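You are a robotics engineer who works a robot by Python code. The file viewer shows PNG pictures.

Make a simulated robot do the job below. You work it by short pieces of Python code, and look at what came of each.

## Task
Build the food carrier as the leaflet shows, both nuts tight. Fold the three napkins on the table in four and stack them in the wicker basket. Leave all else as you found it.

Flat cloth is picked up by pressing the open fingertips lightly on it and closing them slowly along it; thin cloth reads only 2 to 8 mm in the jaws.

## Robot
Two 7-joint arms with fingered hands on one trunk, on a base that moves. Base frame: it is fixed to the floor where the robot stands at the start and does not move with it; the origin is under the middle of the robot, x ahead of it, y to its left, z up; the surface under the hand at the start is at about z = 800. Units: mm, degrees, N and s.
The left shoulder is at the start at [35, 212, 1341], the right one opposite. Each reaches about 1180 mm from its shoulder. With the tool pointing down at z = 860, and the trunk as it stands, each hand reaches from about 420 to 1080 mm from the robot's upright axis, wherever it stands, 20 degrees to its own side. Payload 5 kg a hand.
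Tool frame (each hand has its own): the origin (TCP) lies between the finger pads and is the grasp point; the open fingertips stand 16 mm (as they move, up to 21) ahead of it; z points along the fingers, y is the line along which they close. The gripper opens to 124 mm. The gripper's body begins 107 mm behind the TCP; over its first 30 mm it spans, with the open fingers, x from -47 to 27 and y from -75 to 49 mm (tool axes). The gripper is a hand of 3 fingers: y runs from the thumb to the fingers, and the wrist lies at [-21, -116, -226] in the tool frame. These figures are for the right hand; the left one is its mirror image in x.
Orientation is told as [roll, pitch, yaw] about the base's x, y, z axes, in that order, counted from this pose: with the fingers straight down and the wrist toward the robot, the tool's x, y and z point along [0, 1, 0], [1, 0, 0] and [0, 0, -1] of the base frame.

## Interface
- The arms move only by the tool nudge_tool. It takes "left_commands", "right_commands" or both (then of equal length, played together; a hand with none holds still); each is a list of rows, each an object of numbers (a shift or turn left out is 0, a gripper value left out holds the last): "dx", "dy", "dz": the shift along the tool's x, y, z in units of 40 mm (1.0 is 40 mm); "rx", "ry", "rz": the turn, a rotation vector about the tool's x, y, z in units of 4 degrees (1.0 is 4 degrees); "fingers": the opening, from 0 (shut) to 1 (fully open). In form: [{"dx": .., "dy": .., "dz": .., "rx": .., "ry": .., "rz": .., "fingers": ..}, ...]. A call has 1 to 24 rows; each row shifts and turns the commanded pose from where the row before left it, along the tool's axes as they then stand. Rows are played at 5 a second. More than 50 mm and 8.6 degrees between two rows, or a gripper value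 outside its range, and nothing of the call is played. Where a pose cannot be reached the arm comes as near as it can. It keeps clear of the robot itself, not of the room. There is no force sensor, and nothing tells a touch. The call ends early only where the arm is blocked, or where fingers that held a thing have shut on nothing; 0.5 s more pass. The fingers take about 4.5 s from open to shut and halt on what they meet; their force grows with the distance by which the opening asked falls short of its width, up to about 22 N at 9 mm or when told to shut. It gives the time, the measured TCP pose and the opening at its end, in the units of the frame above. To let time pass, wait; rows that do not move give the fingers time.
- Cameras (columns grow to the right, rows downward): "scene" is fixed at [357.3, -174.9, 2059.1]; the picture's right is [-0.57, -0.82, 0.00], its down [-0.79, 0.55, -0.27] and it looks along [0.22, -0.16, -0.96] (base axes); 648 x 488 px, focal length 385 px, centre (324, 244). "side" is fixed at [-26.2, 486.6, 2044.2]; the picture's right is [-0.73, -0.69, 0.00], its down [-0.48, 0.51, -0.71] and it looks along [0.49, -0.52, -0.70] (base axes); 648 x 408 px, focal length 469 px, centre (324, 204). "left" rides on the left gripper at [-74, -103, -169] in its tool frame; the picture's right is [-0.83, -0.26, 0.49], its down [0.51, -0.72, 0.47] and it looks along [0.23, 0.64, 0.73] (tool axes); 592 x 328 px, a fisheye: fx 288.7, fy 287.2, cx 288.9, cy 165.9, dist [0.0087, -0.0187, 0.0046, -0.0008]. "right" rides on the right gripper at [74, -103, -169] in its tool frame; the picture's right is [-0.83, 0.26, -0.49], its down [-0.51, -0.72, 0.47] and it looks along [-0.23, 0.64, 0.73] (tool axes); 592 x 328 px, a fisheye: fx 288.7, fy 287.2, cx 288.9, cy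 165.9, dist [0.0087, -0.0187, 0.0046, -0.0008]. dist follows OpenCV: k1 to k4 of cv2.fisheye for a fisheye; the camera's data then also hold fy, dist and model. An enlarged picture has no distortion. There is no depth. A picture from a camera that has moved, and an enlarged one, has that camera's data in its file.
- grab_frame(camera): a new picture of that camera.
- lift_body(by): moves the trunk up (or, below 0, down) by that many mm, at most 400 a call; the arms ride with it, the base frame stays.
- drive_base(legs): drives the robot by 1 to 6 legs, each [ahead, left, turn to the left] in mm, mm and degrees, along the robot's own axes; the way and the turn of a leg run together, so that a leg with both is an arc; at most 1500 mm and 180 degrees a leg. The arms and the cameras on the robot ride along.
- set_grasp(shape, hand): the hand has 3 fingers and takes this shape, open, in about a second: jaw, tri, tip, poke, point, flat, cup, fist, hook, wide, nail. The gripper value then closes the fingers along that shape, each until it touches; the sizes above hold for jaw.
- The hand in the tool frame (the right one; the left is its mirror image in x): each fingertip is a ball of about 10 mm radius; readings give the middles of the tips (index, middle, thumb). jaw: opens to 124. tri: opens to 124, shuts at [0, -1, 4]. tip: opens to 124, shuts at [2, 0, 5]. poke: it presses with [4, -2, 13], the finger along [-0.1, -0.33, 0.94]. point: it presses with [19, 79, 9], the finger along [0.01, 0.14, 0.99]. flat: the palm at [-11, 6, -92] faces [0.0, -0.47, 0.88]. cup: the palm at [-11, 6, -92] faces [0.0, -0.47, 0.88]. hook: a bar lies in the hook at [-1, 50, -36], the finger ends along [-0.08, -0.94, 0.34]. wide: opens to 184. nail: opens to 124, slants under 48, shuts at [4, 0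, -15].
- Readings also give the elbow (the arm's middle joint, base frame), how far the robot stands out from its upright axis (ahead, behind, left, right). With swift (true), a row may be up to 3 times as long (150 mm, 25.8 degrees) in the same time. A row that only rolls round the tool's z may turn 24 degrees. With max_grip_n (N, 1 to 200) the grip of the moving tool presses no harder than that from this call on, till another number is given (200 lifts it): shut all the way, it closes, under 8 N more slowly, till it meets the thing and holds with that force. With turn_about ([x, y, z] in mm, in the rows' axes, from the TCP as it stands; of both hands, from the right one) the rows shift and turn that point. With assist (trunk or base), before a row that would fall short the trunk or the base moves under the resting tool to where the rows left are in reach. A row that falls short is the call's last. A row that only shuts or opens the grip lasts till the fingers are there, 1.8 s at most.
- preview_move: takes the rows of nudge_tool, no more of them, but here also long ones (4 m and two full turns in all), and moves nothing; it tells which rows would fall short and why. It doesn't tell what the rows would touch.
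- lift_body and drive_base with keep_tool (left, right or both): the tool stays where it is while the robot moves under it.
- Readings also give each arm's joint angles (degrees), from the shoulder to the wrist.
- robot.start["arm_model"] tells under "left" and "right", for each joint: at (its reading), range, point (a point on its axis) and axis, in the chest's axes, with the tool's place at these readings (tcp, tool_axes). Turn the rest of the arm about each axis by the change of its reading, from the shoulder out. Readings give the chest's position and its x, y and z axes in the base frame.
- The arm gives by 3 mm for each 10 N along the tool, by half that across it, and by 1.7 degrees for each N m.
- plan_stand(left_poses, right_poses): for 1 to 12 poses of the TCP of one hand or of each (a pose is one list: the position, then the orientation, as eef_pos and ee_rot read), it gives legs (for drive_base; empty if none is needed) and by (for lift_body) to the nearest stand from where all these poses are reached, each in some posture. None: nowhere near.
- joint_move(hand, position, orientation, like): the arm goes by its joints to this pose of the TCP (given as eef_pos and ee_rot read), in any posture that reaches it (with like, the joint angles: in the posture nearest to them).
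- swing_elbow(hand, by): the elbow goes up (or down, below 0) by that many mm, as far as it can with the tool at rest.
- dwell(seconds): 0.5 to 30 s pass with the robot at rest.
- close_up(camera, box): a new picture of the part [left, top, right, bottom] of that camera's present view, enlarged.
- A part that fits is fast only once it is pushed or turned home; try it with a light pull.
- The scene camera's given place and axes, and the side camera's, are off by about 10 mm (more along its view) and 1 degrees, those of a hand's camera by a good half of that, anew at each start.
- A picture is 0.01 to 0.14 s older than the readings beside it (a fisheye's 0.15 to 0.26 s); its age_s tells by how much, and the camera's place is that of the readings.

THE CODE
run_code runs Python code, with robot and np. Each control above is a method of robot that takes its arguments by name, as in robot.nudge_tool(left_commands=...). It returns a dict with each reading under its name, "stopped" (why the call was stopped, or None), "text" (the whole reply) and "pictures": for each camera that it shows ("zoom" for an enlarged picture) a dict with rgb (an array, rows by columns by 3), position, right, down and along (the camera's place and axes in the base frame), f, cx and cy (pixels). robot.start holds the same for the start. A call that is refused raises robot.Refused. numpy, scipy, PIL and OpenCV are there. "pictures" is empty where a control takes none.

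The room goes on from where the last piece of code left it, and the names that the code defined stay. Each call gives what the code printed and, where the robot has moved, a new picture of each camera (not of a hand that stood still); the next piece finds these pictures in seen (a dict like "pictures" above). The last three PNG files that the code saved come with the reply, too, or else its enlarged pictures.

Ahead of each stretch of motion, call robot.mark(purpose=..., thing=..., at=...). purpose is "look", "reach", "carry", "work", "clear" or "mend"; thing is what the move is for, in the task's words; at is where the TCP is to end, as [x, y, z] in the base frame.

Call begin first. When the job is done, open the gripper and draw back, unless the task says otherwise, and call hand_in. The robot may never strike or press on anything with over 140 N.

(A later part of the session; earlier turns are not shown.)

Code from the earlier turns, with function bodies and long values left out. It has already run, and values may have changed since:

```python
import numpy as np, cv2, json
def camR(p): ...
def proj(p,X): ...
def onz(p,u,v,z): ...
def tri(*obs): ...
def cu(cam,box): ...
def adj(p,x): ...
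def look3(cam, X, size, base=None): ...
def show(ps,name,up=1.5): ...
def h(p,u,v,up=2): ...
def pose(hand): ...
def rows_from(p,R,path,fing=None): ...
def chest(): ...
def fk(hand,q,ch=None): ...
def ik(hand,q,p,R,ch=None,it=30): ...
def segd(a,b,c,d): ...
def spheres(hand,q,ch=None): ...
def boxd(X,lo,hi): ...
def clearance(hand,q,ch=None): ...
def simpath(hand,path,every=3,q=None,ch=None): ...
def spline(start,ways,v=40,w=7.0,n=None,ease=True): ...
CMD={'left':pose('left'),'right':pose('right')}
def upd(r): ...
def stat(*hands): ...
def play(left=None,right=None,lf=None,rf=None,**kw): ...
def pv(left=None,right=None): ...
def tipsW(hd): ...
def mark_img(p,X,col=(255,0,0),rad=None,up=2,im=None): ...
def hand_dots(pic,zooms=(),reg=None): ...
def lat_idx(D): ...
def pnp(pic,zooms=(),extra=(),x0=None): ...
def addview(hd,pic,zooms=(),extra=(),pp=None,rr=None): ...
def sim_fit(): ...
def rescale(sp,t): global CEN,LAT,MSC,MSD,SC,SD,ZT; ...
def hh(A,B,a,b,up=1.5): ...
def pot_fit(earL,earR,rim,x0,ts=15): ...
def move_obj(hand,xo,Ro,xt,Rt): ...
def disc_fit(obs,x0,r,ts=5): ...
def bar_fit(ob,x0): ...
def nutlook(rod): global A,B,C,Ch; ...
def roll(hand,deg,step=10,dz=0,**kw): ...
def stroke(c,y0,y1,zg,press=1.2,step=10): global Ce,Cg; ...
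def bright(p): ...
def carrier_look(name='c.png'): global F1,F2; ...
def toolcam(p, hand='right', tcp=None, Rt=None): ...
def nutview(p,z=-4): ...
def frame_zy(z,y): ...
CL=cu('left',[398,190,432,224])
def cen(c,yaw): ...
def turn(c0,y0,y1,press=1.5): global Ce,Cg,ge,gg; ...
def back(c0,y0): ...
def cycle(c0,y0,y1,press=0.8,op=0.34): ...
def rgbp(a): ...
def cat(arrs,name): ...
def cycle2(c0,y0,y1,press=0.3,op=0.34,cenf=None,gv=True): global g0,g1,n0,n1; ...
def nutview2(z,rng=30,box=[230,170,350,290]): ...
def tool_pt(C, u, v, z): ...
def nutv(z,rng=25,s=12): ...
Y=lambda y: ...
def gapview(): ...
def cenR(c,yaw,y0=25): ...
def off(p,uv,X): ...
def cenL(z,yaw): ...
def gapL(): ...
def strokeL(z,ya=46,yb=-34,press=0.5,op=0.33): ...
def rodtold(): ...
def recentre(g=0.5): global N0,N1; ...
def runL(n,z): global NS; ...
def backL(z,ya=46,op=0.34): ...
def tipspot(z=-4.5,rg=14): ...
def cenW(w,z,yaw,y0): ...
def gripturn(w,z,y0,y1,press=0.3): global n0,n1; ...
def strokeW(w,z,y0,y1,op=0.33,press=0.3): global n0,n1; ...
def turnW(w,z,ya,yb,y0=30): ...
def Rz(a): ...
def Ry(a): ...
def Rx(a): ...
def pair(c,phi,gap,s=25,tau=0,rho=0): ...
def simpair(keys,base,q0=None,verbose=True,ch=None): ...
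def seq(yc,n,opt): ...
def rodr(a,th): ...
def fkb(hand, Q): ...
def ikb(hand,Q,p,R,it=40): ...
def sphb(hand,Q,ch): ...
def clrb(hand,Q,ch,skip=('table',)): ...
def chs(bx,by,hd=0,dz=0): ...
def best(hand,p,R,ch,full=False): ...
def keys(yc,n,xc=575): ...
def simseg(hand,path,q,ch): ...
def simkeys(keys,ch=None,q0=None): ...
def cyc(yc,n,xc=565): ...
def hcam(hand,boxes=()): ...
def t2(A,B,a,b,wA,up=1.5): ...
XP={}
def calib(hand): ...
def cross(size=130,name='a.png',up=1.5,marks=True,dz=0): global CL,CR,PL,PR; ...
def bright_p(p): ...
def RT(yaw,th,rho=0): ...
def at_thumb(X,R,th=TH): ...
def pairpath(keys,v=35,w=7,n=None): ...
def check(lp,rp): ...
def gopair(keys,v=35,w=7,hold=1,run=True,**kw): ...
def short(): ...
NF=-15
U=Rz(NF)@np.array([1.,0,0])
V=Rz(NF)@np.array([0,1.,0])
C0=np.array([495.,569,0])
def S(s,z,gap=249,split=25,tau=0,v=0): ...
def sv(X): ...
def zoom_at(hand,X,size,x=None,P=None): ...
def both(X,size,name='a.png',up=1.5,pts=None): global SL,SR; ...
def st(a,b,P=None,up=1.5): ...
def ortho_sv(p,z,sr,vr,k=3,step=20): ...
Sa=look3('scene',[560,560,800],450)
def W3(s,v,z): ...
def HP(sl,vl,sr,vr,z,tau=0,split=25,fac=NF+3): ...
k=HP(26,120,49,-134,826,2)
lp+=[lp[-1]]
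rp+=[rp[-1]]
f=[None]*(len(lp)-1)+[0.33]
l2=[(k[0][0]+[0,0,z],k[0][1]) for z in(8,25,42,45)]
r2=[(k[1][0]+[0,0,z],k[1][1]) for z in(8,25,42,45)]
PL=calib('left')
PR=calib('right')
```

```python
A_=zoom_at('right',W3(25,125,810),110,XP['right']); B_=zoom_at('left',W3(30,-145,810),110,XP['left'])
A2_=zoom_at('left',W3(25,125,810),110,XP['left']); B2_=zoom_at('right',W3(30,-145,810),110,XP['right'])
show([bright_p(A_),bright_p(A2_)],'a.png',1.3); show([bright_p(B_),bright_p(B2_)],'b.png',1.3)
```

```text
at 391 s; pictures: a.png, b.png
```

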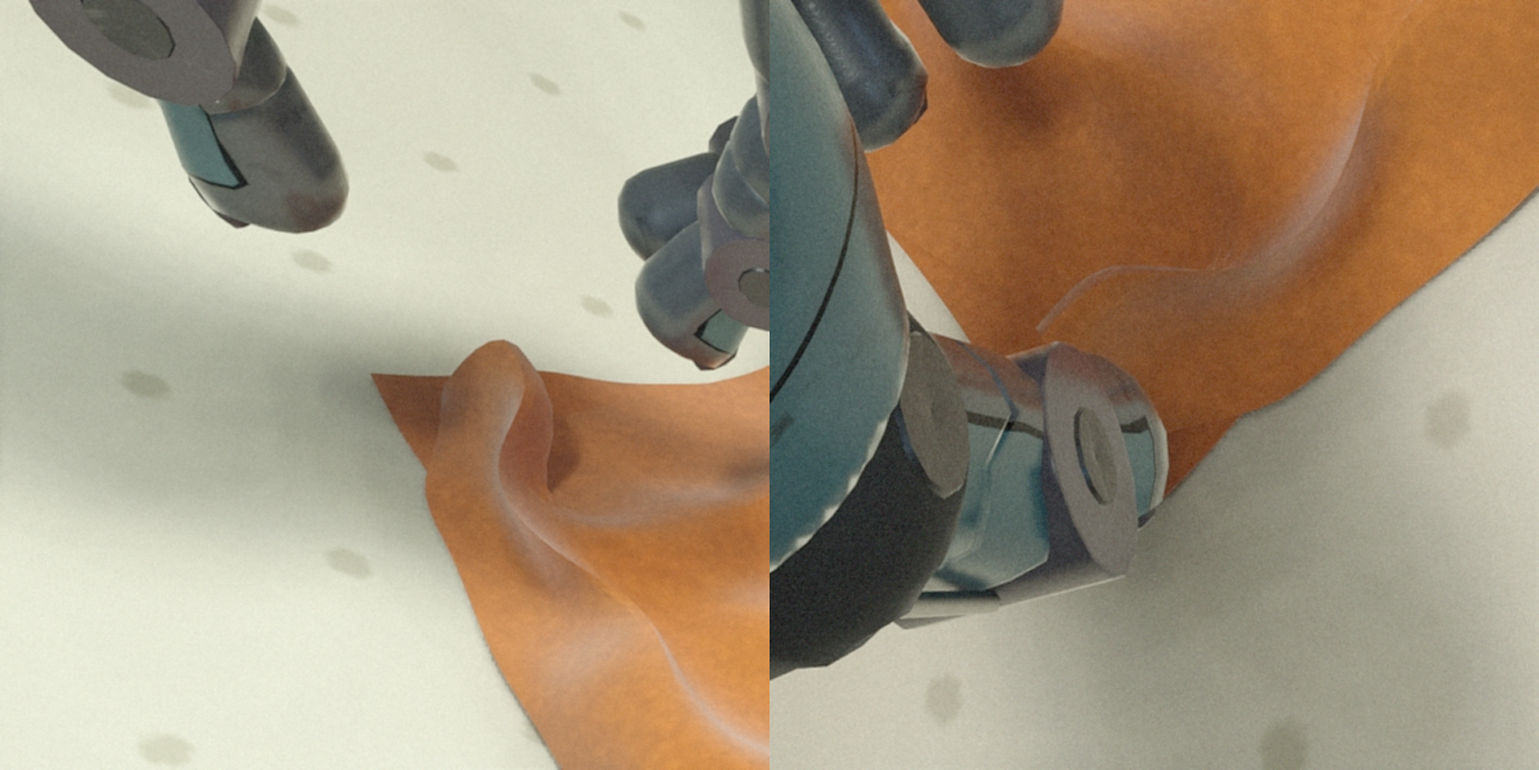

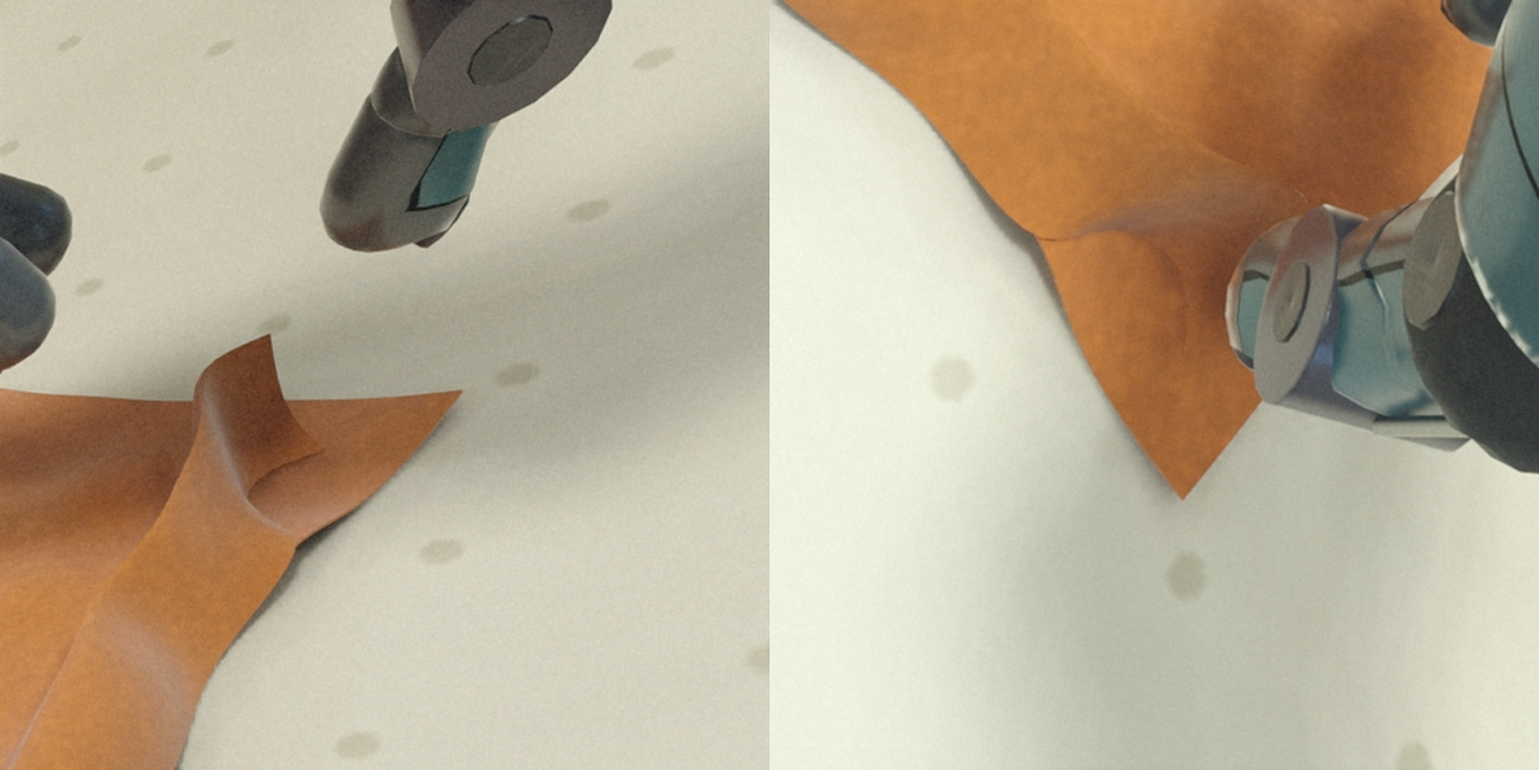

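```python
ch_=W3(82.5,-12,848)+[7.5,0,0]
kmid=pair(W3(60,-10,875)+[4,0,0],32,185,22); kh=pair(ch_,NF+90,118,20)
robot.mark(purpose='reach',thing='orange napkin',at=kh[1][0].tolist())
gopair([kmid,kh],v=30,w=8,lf=[0.40],rf=[0.40])
cross(150)
```

```text
rows 13
L err   0 clr  200 shelf   @0/13 mg   7 j6 q [47, 50, -57, 122, 18, -107, 108] E [190, 836, 1069]
R err   0 clr   35 shelf   @12/13 mg  12 j3 q [95, 6, -109, 70, 115, -37, -47] E [472, 48, 1245]
l [522.0, 551.0, 847.4] [-0.1, -0.2, 54.9] w 48.6 E [ 191.  837. 1071.] tips [[-9.2, 33.8, 5.0], [16.0, 35.5, 4.9], [-0.3, -36.2, 3.5]] | cmd [522.1 551.3 848. ]
r [635.7, 520.7, 848.7] [0.2, -0.1, 95.1] w 46.9 E [ 467.   42. 1225.] tips [[7.7, 35.0, 4.7], [-16.1, 33.8, 4.8], [-0.3, -34.8, 3.9]] | cmd [636.1 520.8 848. ]
t 394.0
left pnp [-8.1  1.5 -2.8  0.3 -0.1  0.1] 18 0.4
right pnp [-2.5  0.1  0.6 -0.6 -0.2  0.7] 14 0.47
at 394 s; pictures: scene, right, left, side, a.png
```

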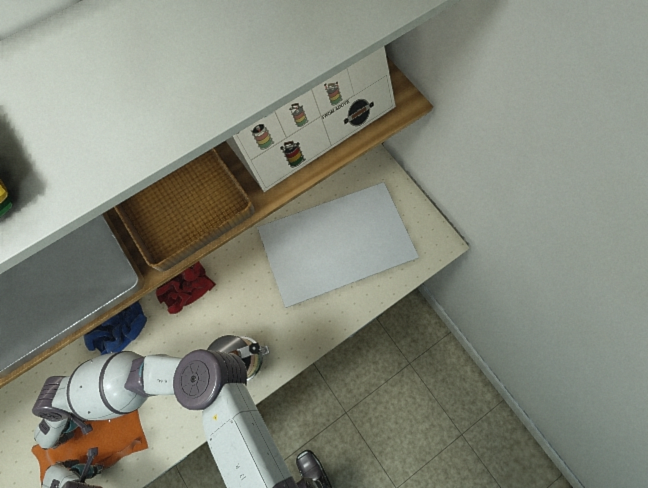

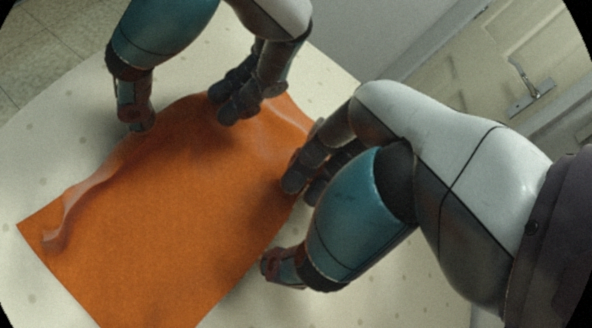

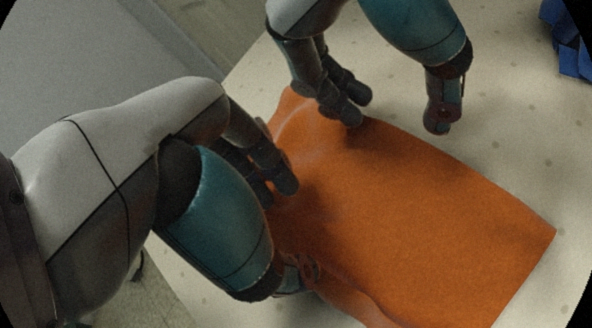

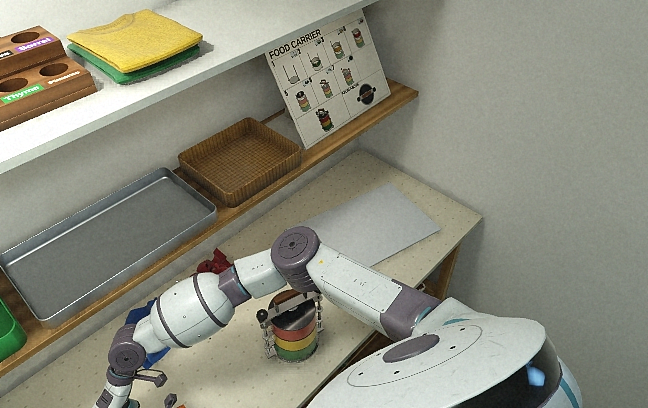

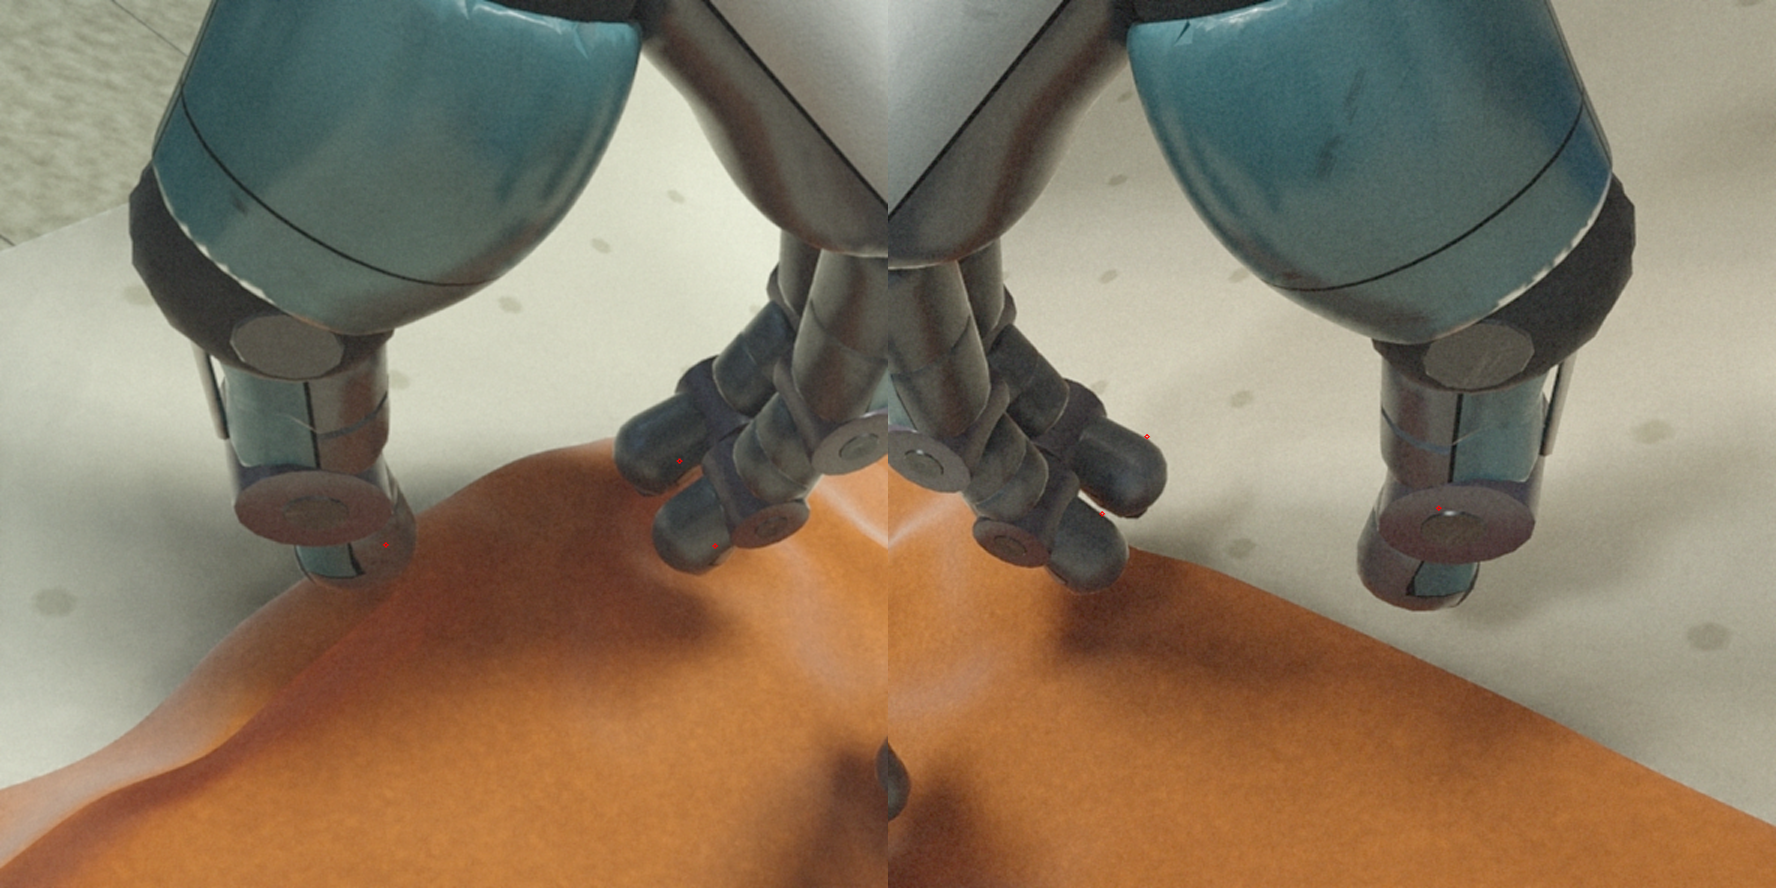

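```python
ZL=adj(cu('left',[232,140,392,300]),XP['left']); ZR=adj(cu('right',[200,140,360,300]),XP['right'])
def viacam(hand,X):
    P=robot.grab_frame(camera=hand)['pictures'][hand]; Q=adj(P,XP[hand])
    return (np.atleast_2d(X)-P['position'])@camR(P)@camR(Q).T+Q['position']
show([mark_img(bright_p(ZL),viacam('left',tipsW('left')),up=1.5),mark_img(bright_p(ZR),viacam('right',tipsW('right')),up=1.5)],'a.png',1)
print([sv(x) for x in viacam('left',tipsW('left'))],[sv(x) for x in viacam('right',tipsW('right'))])
```

```text
[array([ 42.7,  18.4, 840.5]), array([ 19.6,  28.6, 840.6]), array([ 10.3, -44.3, 841.4])] [array([125.8,  18.1, 843.4]), array([148.5,  25.4, 843.3]), array([158.1, -44.3, 844.8])]
at 394 s; pictures: a.png
```

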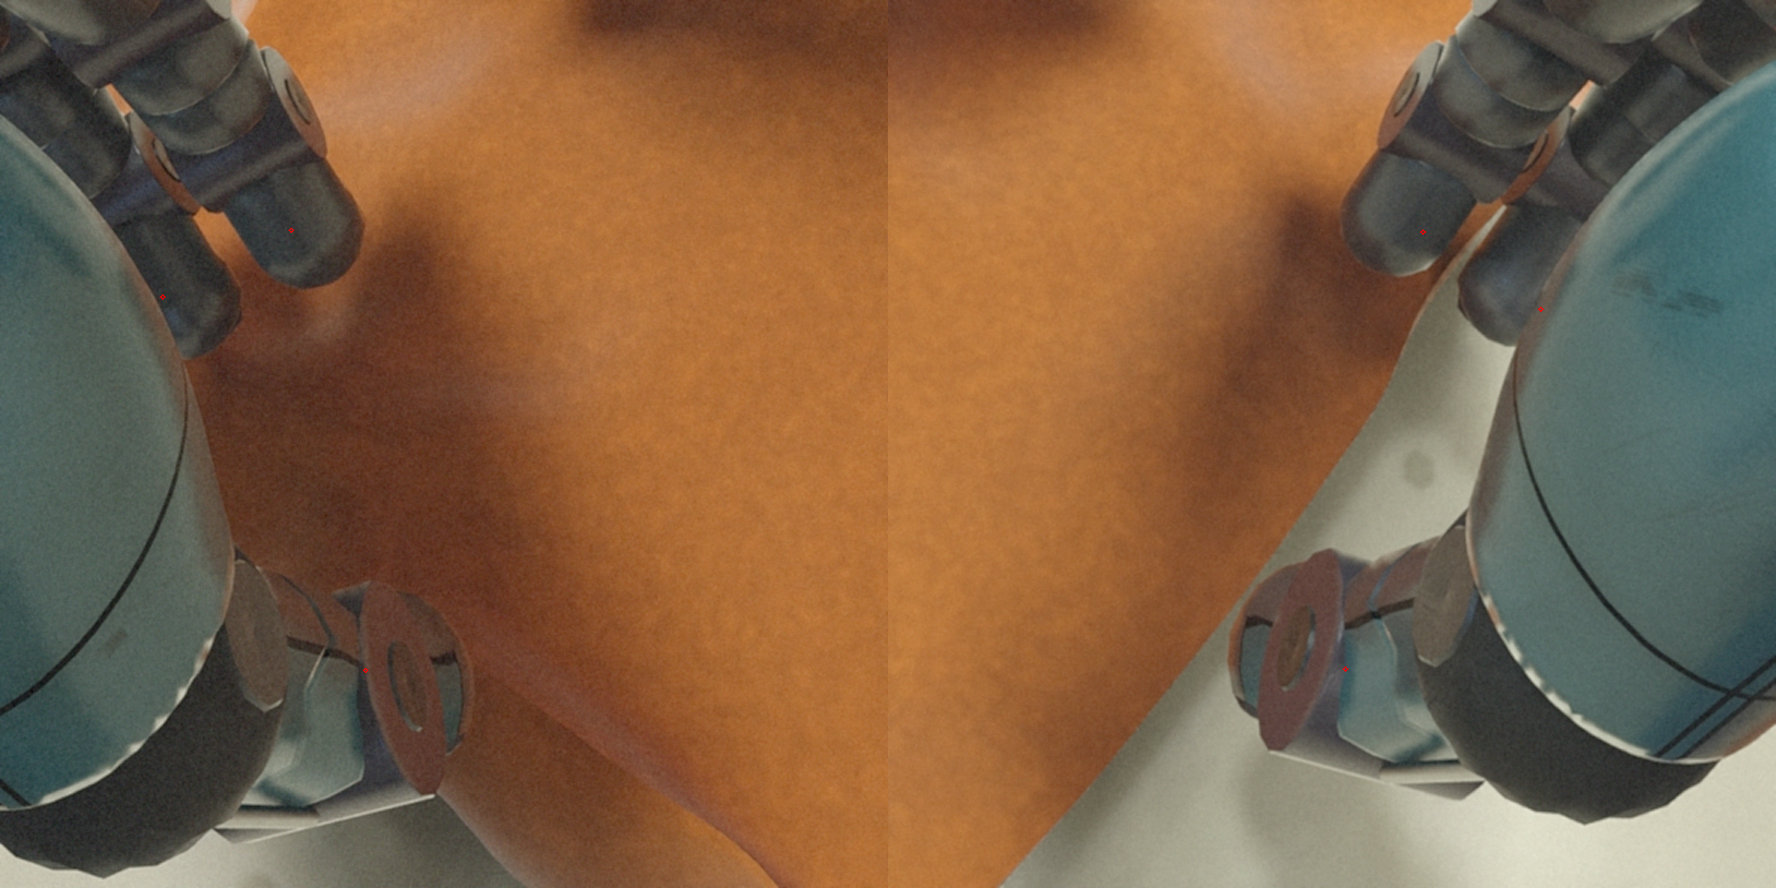

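```python
res={}
for hd,k,o1,o2 in [('left',0,h(CL,690,536,1.5),h(ZL,308,235,1.5)),('left',1,h(CL,650,460,1.5),h(ZL,190,305,1.5)),('left',2,h(CL,362,535,1.5),h(ZL,400,662,1.5)),
   ('right',0,h(CR,1090-888,553,1.5),h(ZR,1393-888,224,1.5)),('right',1,h(CR,1130-888,477,1.5),h(ZR,1508-888,295,1.5)),('right',2,h(CR,1412-888,557,1.5),h(ZR,1302-888,635,1.5))]:
    X,e=tri(o1,o2); tt=tipsW(hd)[k]; vc=viacam(hd,tt)[0]; R=pose(hd)[1]
    print(hd,k,'sv',sv(X),'true-told',(X-tt).round(1),'mount(tool)',(R.T@(X-vc)).round(1),e); res.setdefault(hd,[]).append(R.T@(X-vc))
MOUNT={k:np.array(v) for k,v in res.items()}
cat([ortho_sv(p,803,(-30,190),(-120,100),3) for p in(zoom_at('left',W3(80,-20,803),260,XP['left']),zoom_at('right',W3(80,-20,803),260,XP['right']))],'b.png')
```

```text
left 0 sv [ 43.8  19.3 836.2] true-told [-6.7  2.9 -6.3] mount(tool) [-0.7  1.2  4.3] [0.5, 0.5]
left 1 sv [ 21.4  27.3 835.9] true-told [-6.6  0.6 -6.7] mount(tool) [-2.1 -0.6  4.7] [0.2, 0.2]
left 2 sv [ 15.1 -47.5 843.8] true-told [-4.2 -2.  -0. ] mount(tool) [-5.6 -1.3 -2.4] [0.7, 0.7]
right 0 sv [122.   20.3 836.8] true-told [-6.8  2.2 -7.3] mount(tool) [2.9 3.4 6.7] [0.0, 0.0]
right 1 sv [144.1  28.1 836.8] true-told [-7.2  3.1 -7.1] mount(tool) [3.2 4.  6.5] [0.0, 0.0]
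right 2 sv [152.1 -43.  839.5] true-told [-8.3  2.  -5.3] mount(tool) [5.2 3.3 5.4] [0.2, 0.2]
at 394 s; pictures: b.png
```

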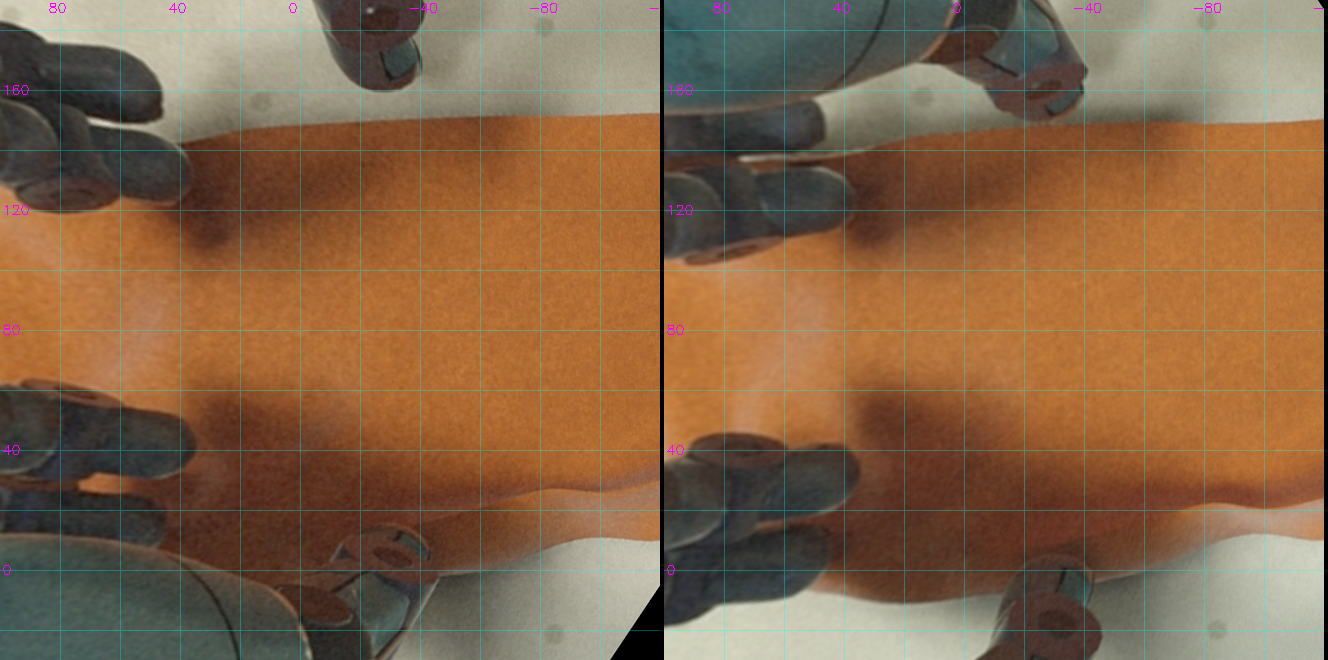

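```python
def pinch_path(p,yaw,f0,zt=812.5,th0=4,th1=7.5,sink=2.5,step=0.033):
    """p: told TCP xy; returns rows (pose, finger)"""
    half=(f0*124+21)/2+1.5
    def zc(th,hf): return zt+3.5+hf*np.sin(np.radians(th))
    z0=zc(th0,half); P=lambda z,th:(np.r_[p[:2],z],RT(yaw,th))
    path=[P(z0+13,th0),P(z0+4,th0),P(z0,th0)]; f=[None]*3
    n=int(np.ceil((f0-0.17)/step))
    for k in range(1,n+1):
        s=k/n; path.append(P(z0-sink*s,th0+(th1-th0)*s)); f.append(f0+(0.17-f0)*s)
    path.append(path[-1]); f.append(0.0)
    return path,f
pl=CMD['left'][0]+U*3; pr=CMD['right'][0]-U*9
lp,lf=pinch_path(pl,55,0.40,813.5); rp,rf=pinch_path(pr,95,0.40,815)
print([x[0][2].round(1) for x in lp],lf)
robot.mark(purpose='reach',thing='orange napkin',at=rp[-1][0].tolist())
if check(lp,rp):
    r=play(left=lp,right=rp,lf=lf,rf=rf,max_grip_n=200); short(); print(r['stopped']); cross(130,marks=False)
```

```text
[np.float64(832.6), np.float64(823.6), np.float64(819.6), np.float64(819.2), np.float64(818.9), np.float64(818.5), np.float64(818.1), np.float64(817.8), np.float64(817.4), np.float64(817.1), np.float64(817.1)] [None, None, None, 0.36714285714285716, 0.3342857142857143, 0.30142857142857143, 0.26857142857142857, 0.23571428571428574, 0.20285714285714287, 0.17, 0.0]
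L err   0 clr  238 nutL    @9/11 mg   7 j6 q [47, 48, -63, 119, 7, -108, 110] E [194, 822, 1055]
R err   0 clr   32 handle  @9/11 mg  31 j2 q [86, 9, -100, 70, 113, -37, -53] E [451, 21, 1177]
l [525.5, 550.8, 816.7] [-0.1, -7.3, 54.9] w 13.3 E [ 194.  822. 1056.] tips [[-7.7, 13.5, 3.2], [16.0, 12.2, 2.1], [-0.8, -5.8, 0.4]] | cmd [525.  550.6 817.1]
r [626.9, 523.9, 818.9] [0.1, -7.4, 94.7] w 10.5 E [ 451.   22. 1179.] tips [[7.9, 10.9, 3.4], [-16.7, 10.5, 1.7], [0.9, -4.4, 0.4]] | cmd [627.4 523.1 818.6]
t 397.2
None
left pnp [-8.   1.6 -2.8  0.3 -0.   0. ] 15 0.37
right pnp [-3.6 -0.9 -0.3 -0.5 -0.3  0.6] 11 0.46
at 397 s; pictures: scene, right, left, side, a.png
```

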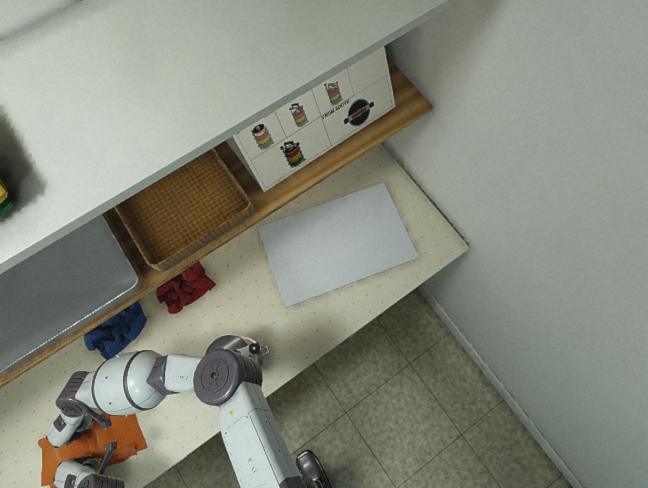

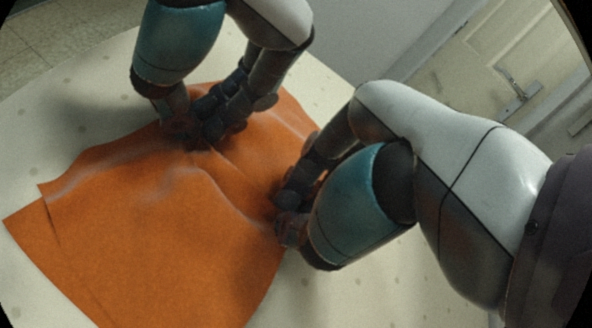

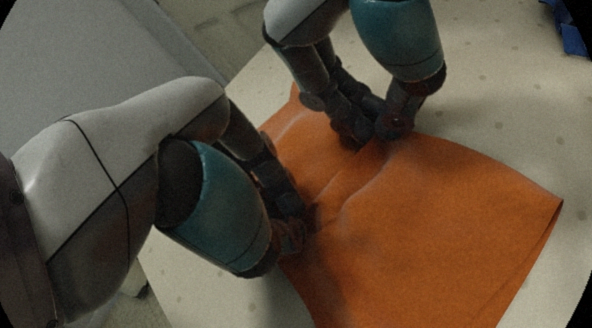

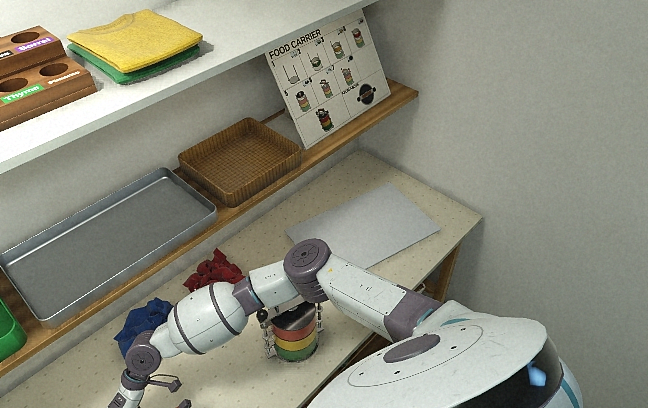

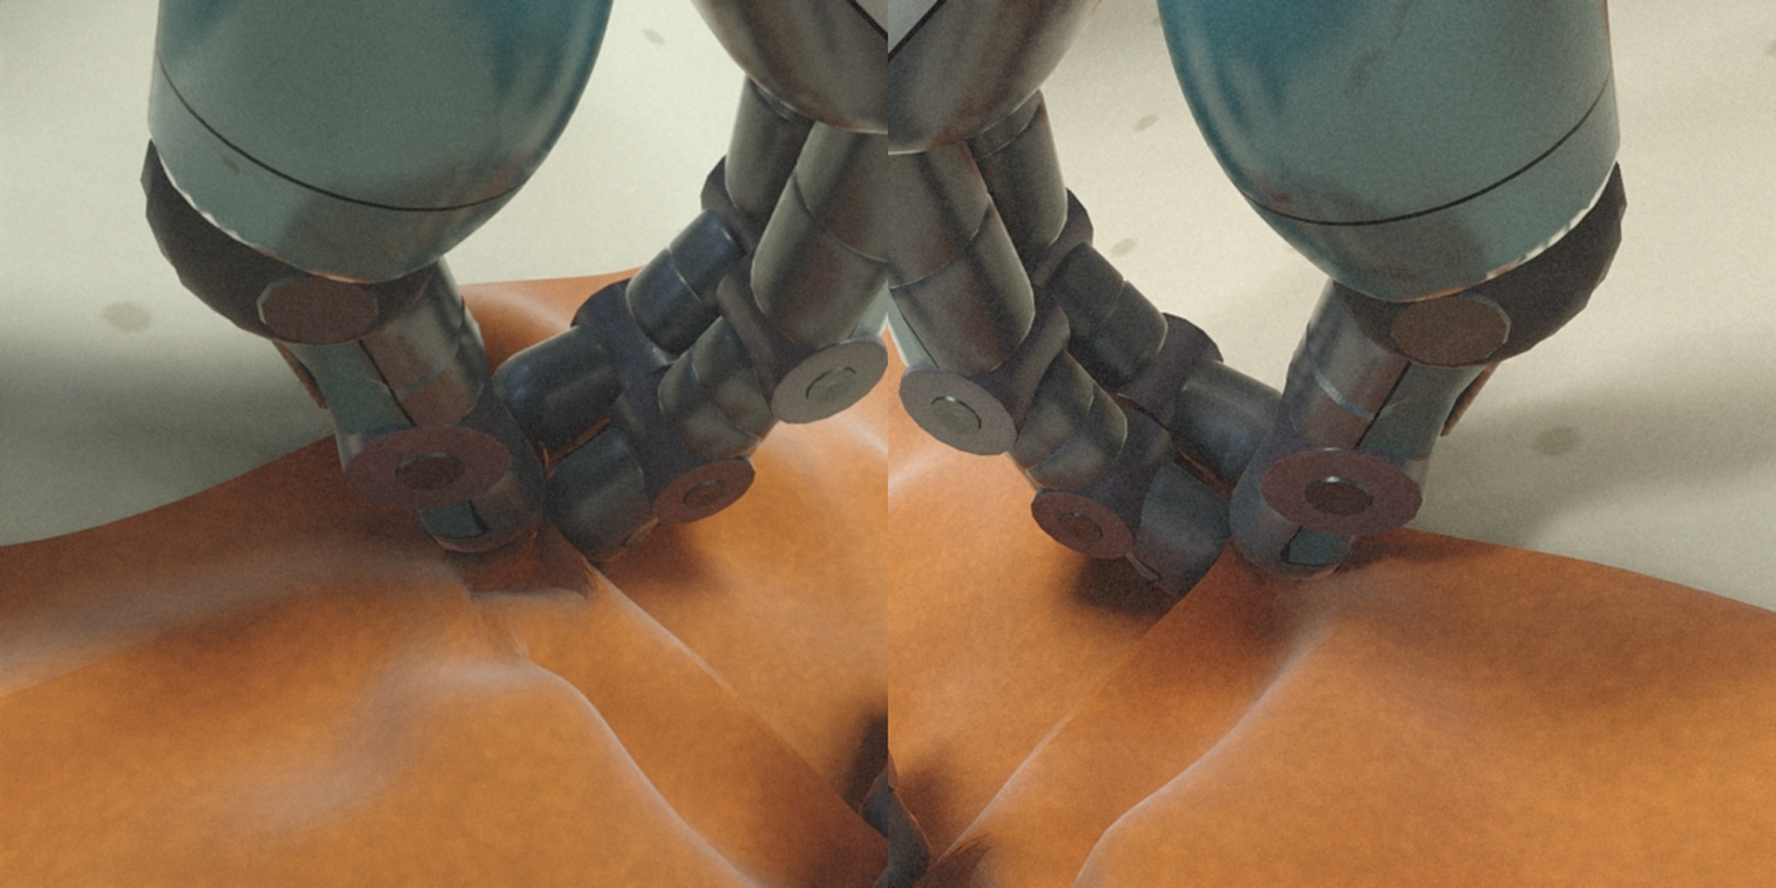

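```python
robot.mark(purpose='work',thing='orange napkin',at=(CMD['right'][0]+[0,0,32]).tolist())
a,Ra=CMD['left']; b,Rb=CMD['right']
zs=(5,13,23,32,32)
r=play(left=[(a+[0,0,z],Ra) for z in zs],right=[(b+[0,0,z],Rb) for z in zs]); short(); print(r['stopped']); cross(150,marks=False,dz=-15)
```

```text
l [525.3, 550.3, 848.7] [-0.1, -7.3, 54.9] w 7.5 E [ 198.  826. 1063.] tips [[-7.9, 12.7, 4.1], [15.6, 8.0, 1.1], [-0.8, -5.1, 1.5]] | cmd [525.  550.6 849.1]
r [626.6, 524.1, 850.2] [0.1, -7.4, 94.7] w 4.4 E [ 458.   15. 1202.] tips [[7.8, 11.0, 4.2], [-15.3, 4.8, 1.2], [-0.2, -5.1, 0.8]] | cmd [627.4 523.1 850.6]
t 398.7
None
left pnp [-8.1  1.5 -2.8  0.3 -0.1  0.1] 21 0.53
right pnp [-3.8 -0.9 -0.9 -0.4 -0.3  0.5] 16 0.48
at 399 s; pictures: scene, right, left, side, a.png
```

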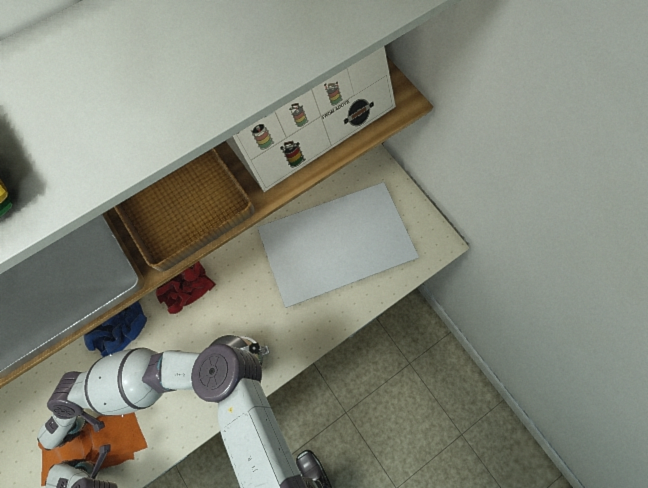

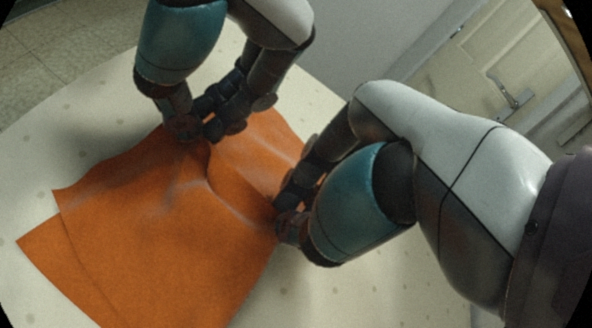

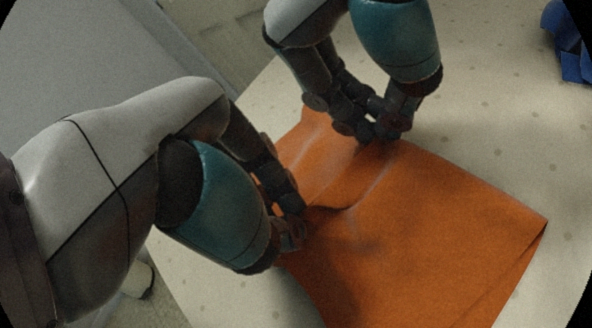

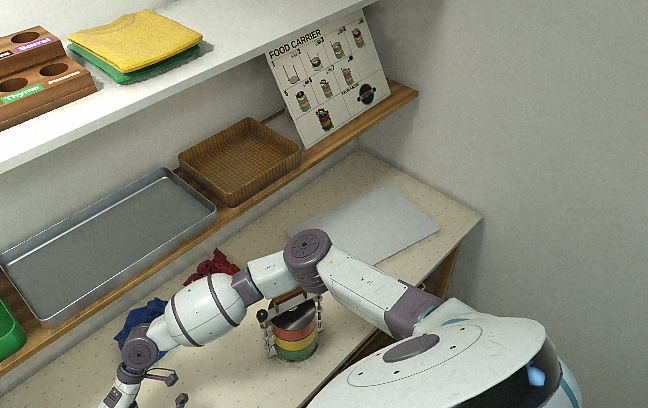

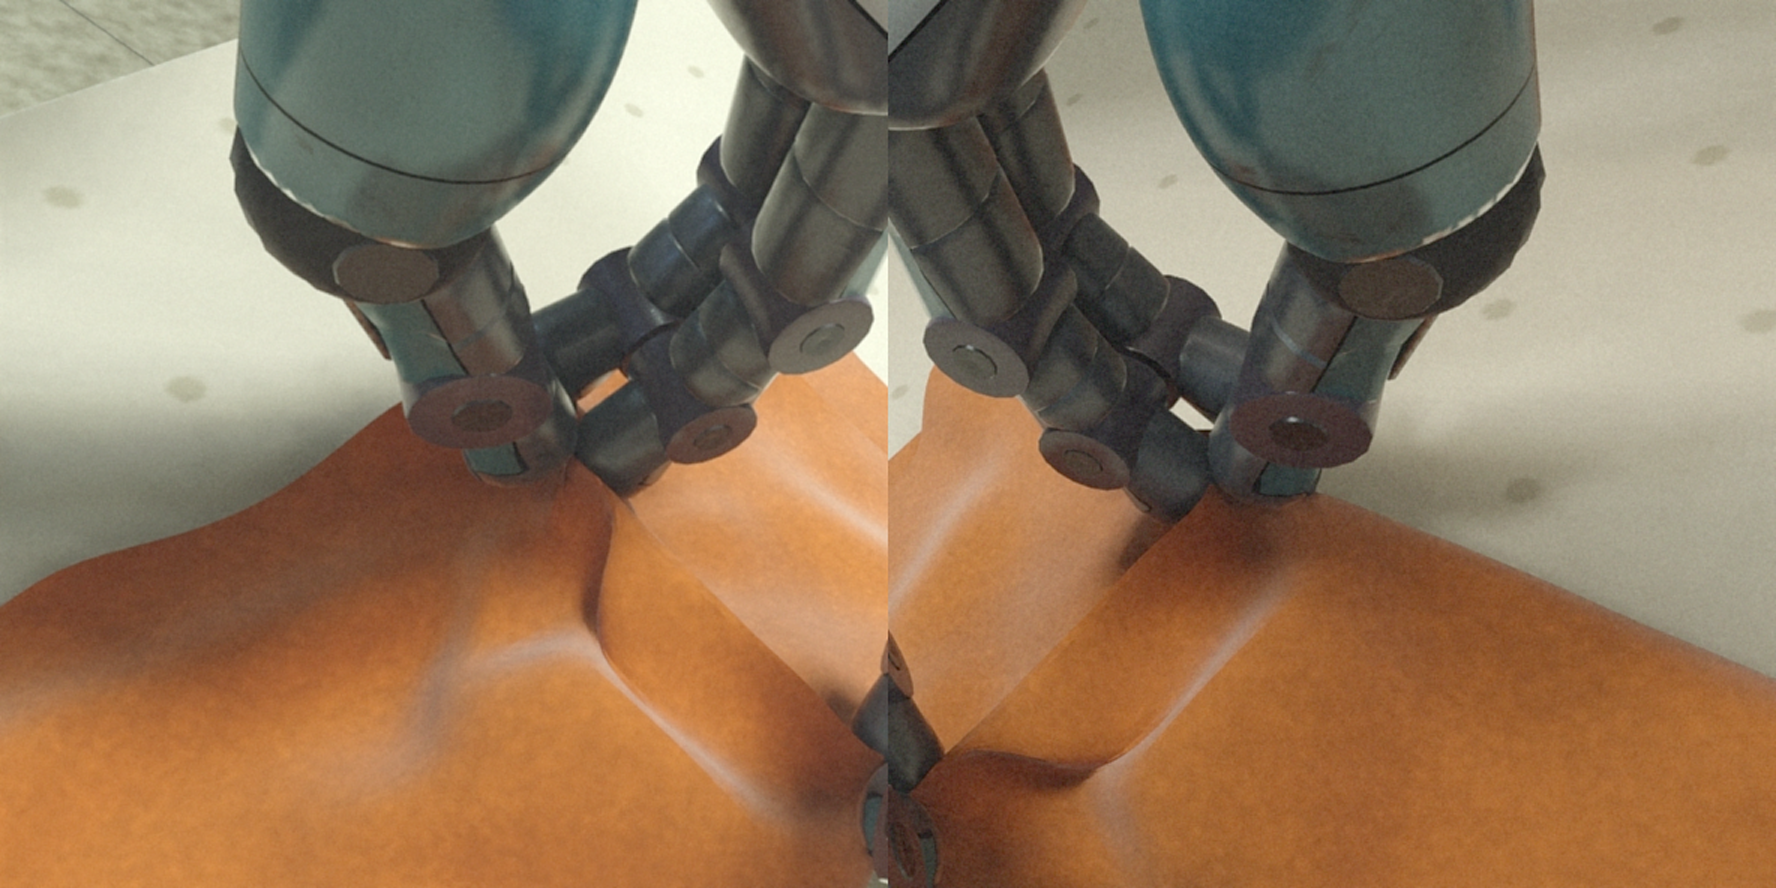

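```python
print('bottom corner',sv(onz(PR,16,241,801)),'top corner',sv(onz(PR,51,190,804)),'crease R end',sv(onz(PL,547,222,803)),'crease L end',sv(onz(PL,304,106,803)))
Sa=look3('scene',W3(70,-10,810),420); Sb=look3('scene',W3(30,-110,810),220)
show([Sa,Sb],'a.png',1.4)
cat([ortho_sv(p,802,(-50,220),(-200,180),2) for p in(PL,PR)],'b.png')
```

```text
bottom corner [  11.2 -167.1  801. ] top corner [  -5.1 -122.9  804. ] crease R end [ 152.2 -145.5  803. ] crease L end [129.9 147.1 803. ]
at 399 s; pictures: a.png, b.png
```

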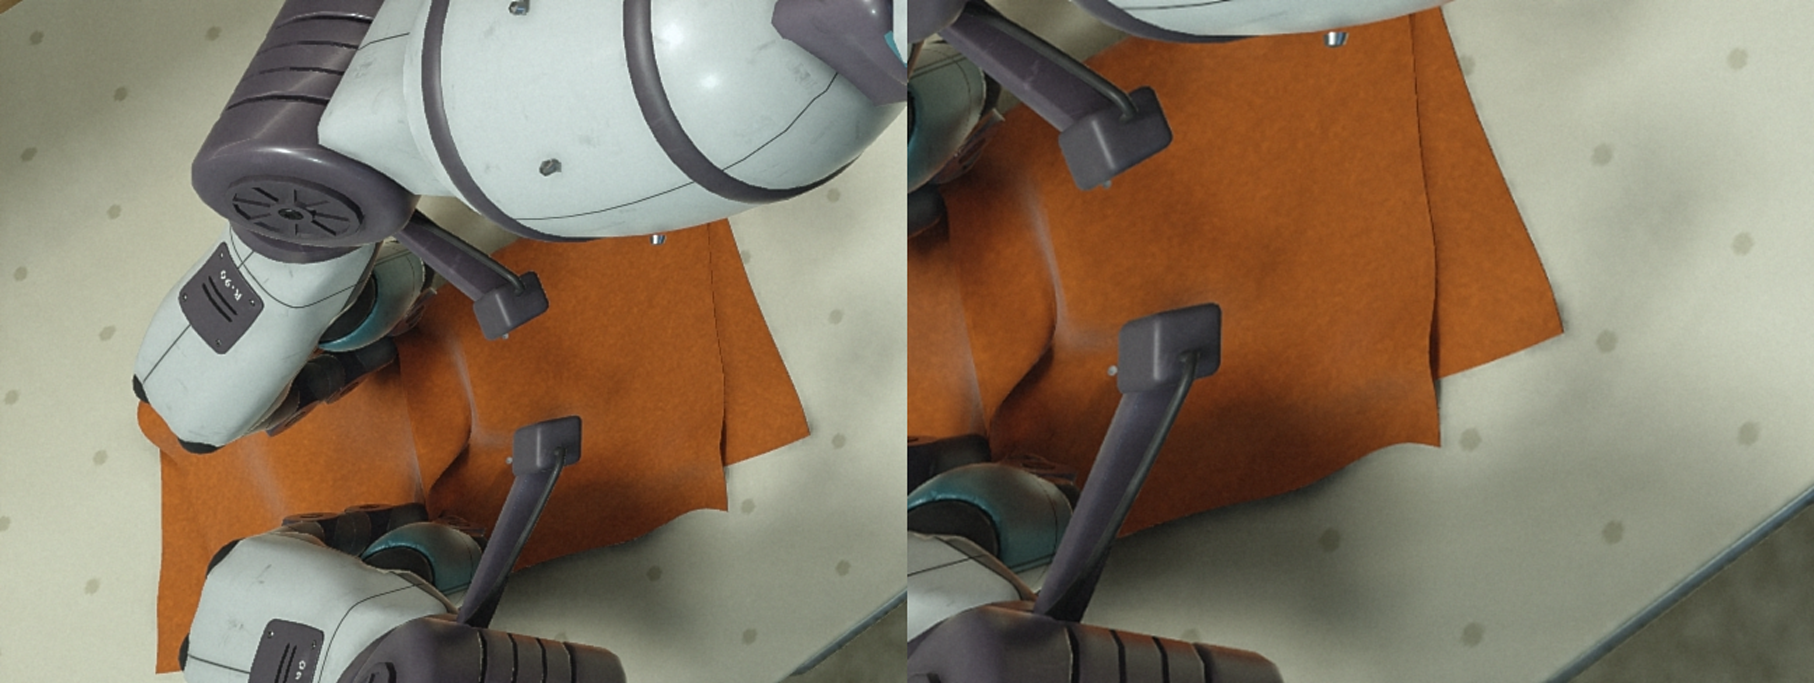

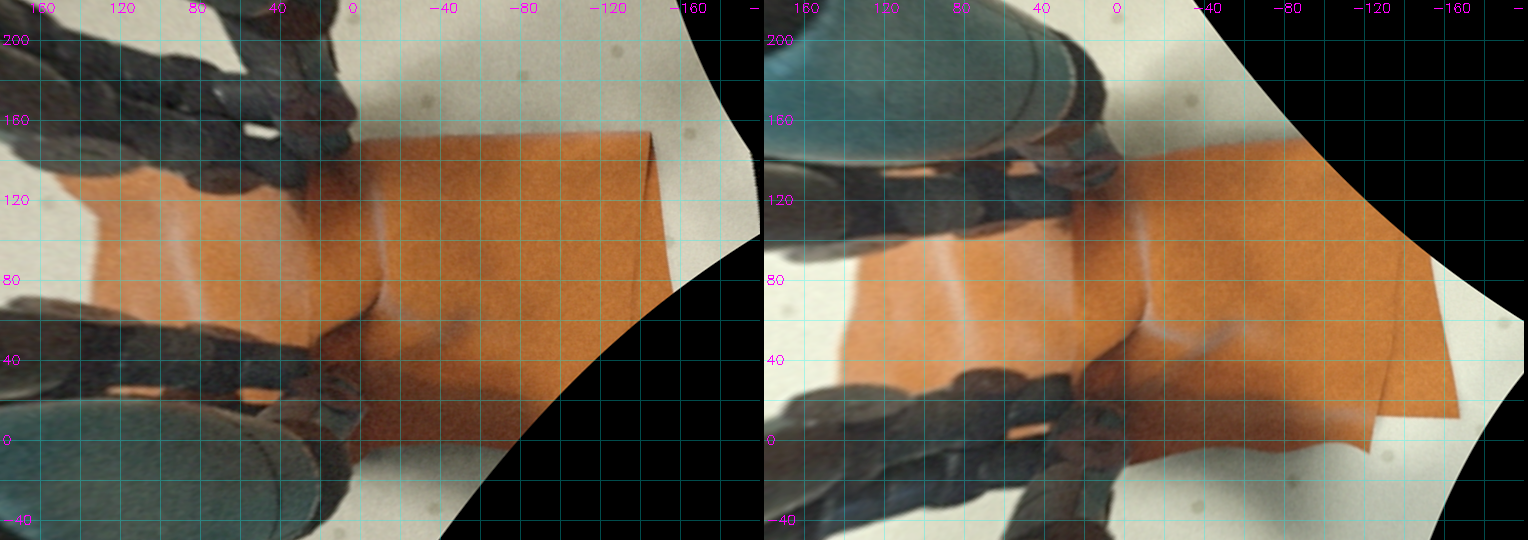

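```python
a,Ra=CMD['left']; b,Rb=CMD['right']; d=U*12
robot.mark(purpose='mend',thing='orange napkin',at=(b+d-[0,0,28]).tolist())
RLc=RT(55,3); RRc=RT(95,3)
lp=[(a+d*0.5-[0,0,6],Ra),(a+d-[0,0,16],RT(55,5)),(a+d-[0,0,24],RLc),(a+d-[0,0,27],RLc)]; rp=[(b+d*0.5-[0,0,6],Rb),(b+d-[0,0,16],RT(95,5)),(b+d-[0,0,24],RRc),(b+d-[0,0,27],RRc)]
lp+=[lp[-1]]; rp+=[rp[-1]]; f=[None]*4+[0.40]
la,ra=lp[-1][0],rp[-1][0]
lp+=[(la+[0,0,z],RLc) for z in(8,22,35,35)]; rp+=[(ra+[0,0,z],RRc) for z in(8,22,35,35)]
if check(lp,rp):
    r=play(left=lp,right=rp,lf=f,rf=f); short()
    PL=calib('left'); PR=calib('right'); Sa=look3('scene',W3(70,-10,810),440)
    cat([ortho_sv(p,803,(-50,220),(-200,180),1.7) for p in(PL,PR,Sa)],'b.png')
```

```text
L err   0 clr  215 shelf   @7/9 mg   4 j6 q [49, 48, -59, 121, 15, -109, 108] E [204, 826, 1068]
R err   0 clr   31 shelf   @7/9 mg  30 j2 q [92, 8, -103, 71, 112, -39, -47] E [466, 30, 1222]
l [536.5, 548.2, 856.6] [0.1, -3.2, 54.9] w 49.0 E [ 204.  827. 1068.] tips [[-7.8, 34.0, 4.6], [16.2, 35.1, 5.2], [0.3, -35.3, 4.3]] | cmd [536.6 547.4 857.1]
r [638.6, 521.0, 858.3] [0.0, -3.1, 94.8] w 48.6 E [ 466.   30. 1222.] tips [[8.4, 33.8, 5.1], [-16.4, 34.9, 5.2], [0.0, -35.3, 3.6]] | cmd [639.  520.  858.6]
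t 402.0
left pnp [-8.3  1.2 -3.4  0.3 -0.   0. ] 19 0.38
right pnp [-3.9 -0.6 -0.2 -0.6 -0.3  0.6] 14 0.47
at 402 s; pictures: scene, right, left, side, b.png
```

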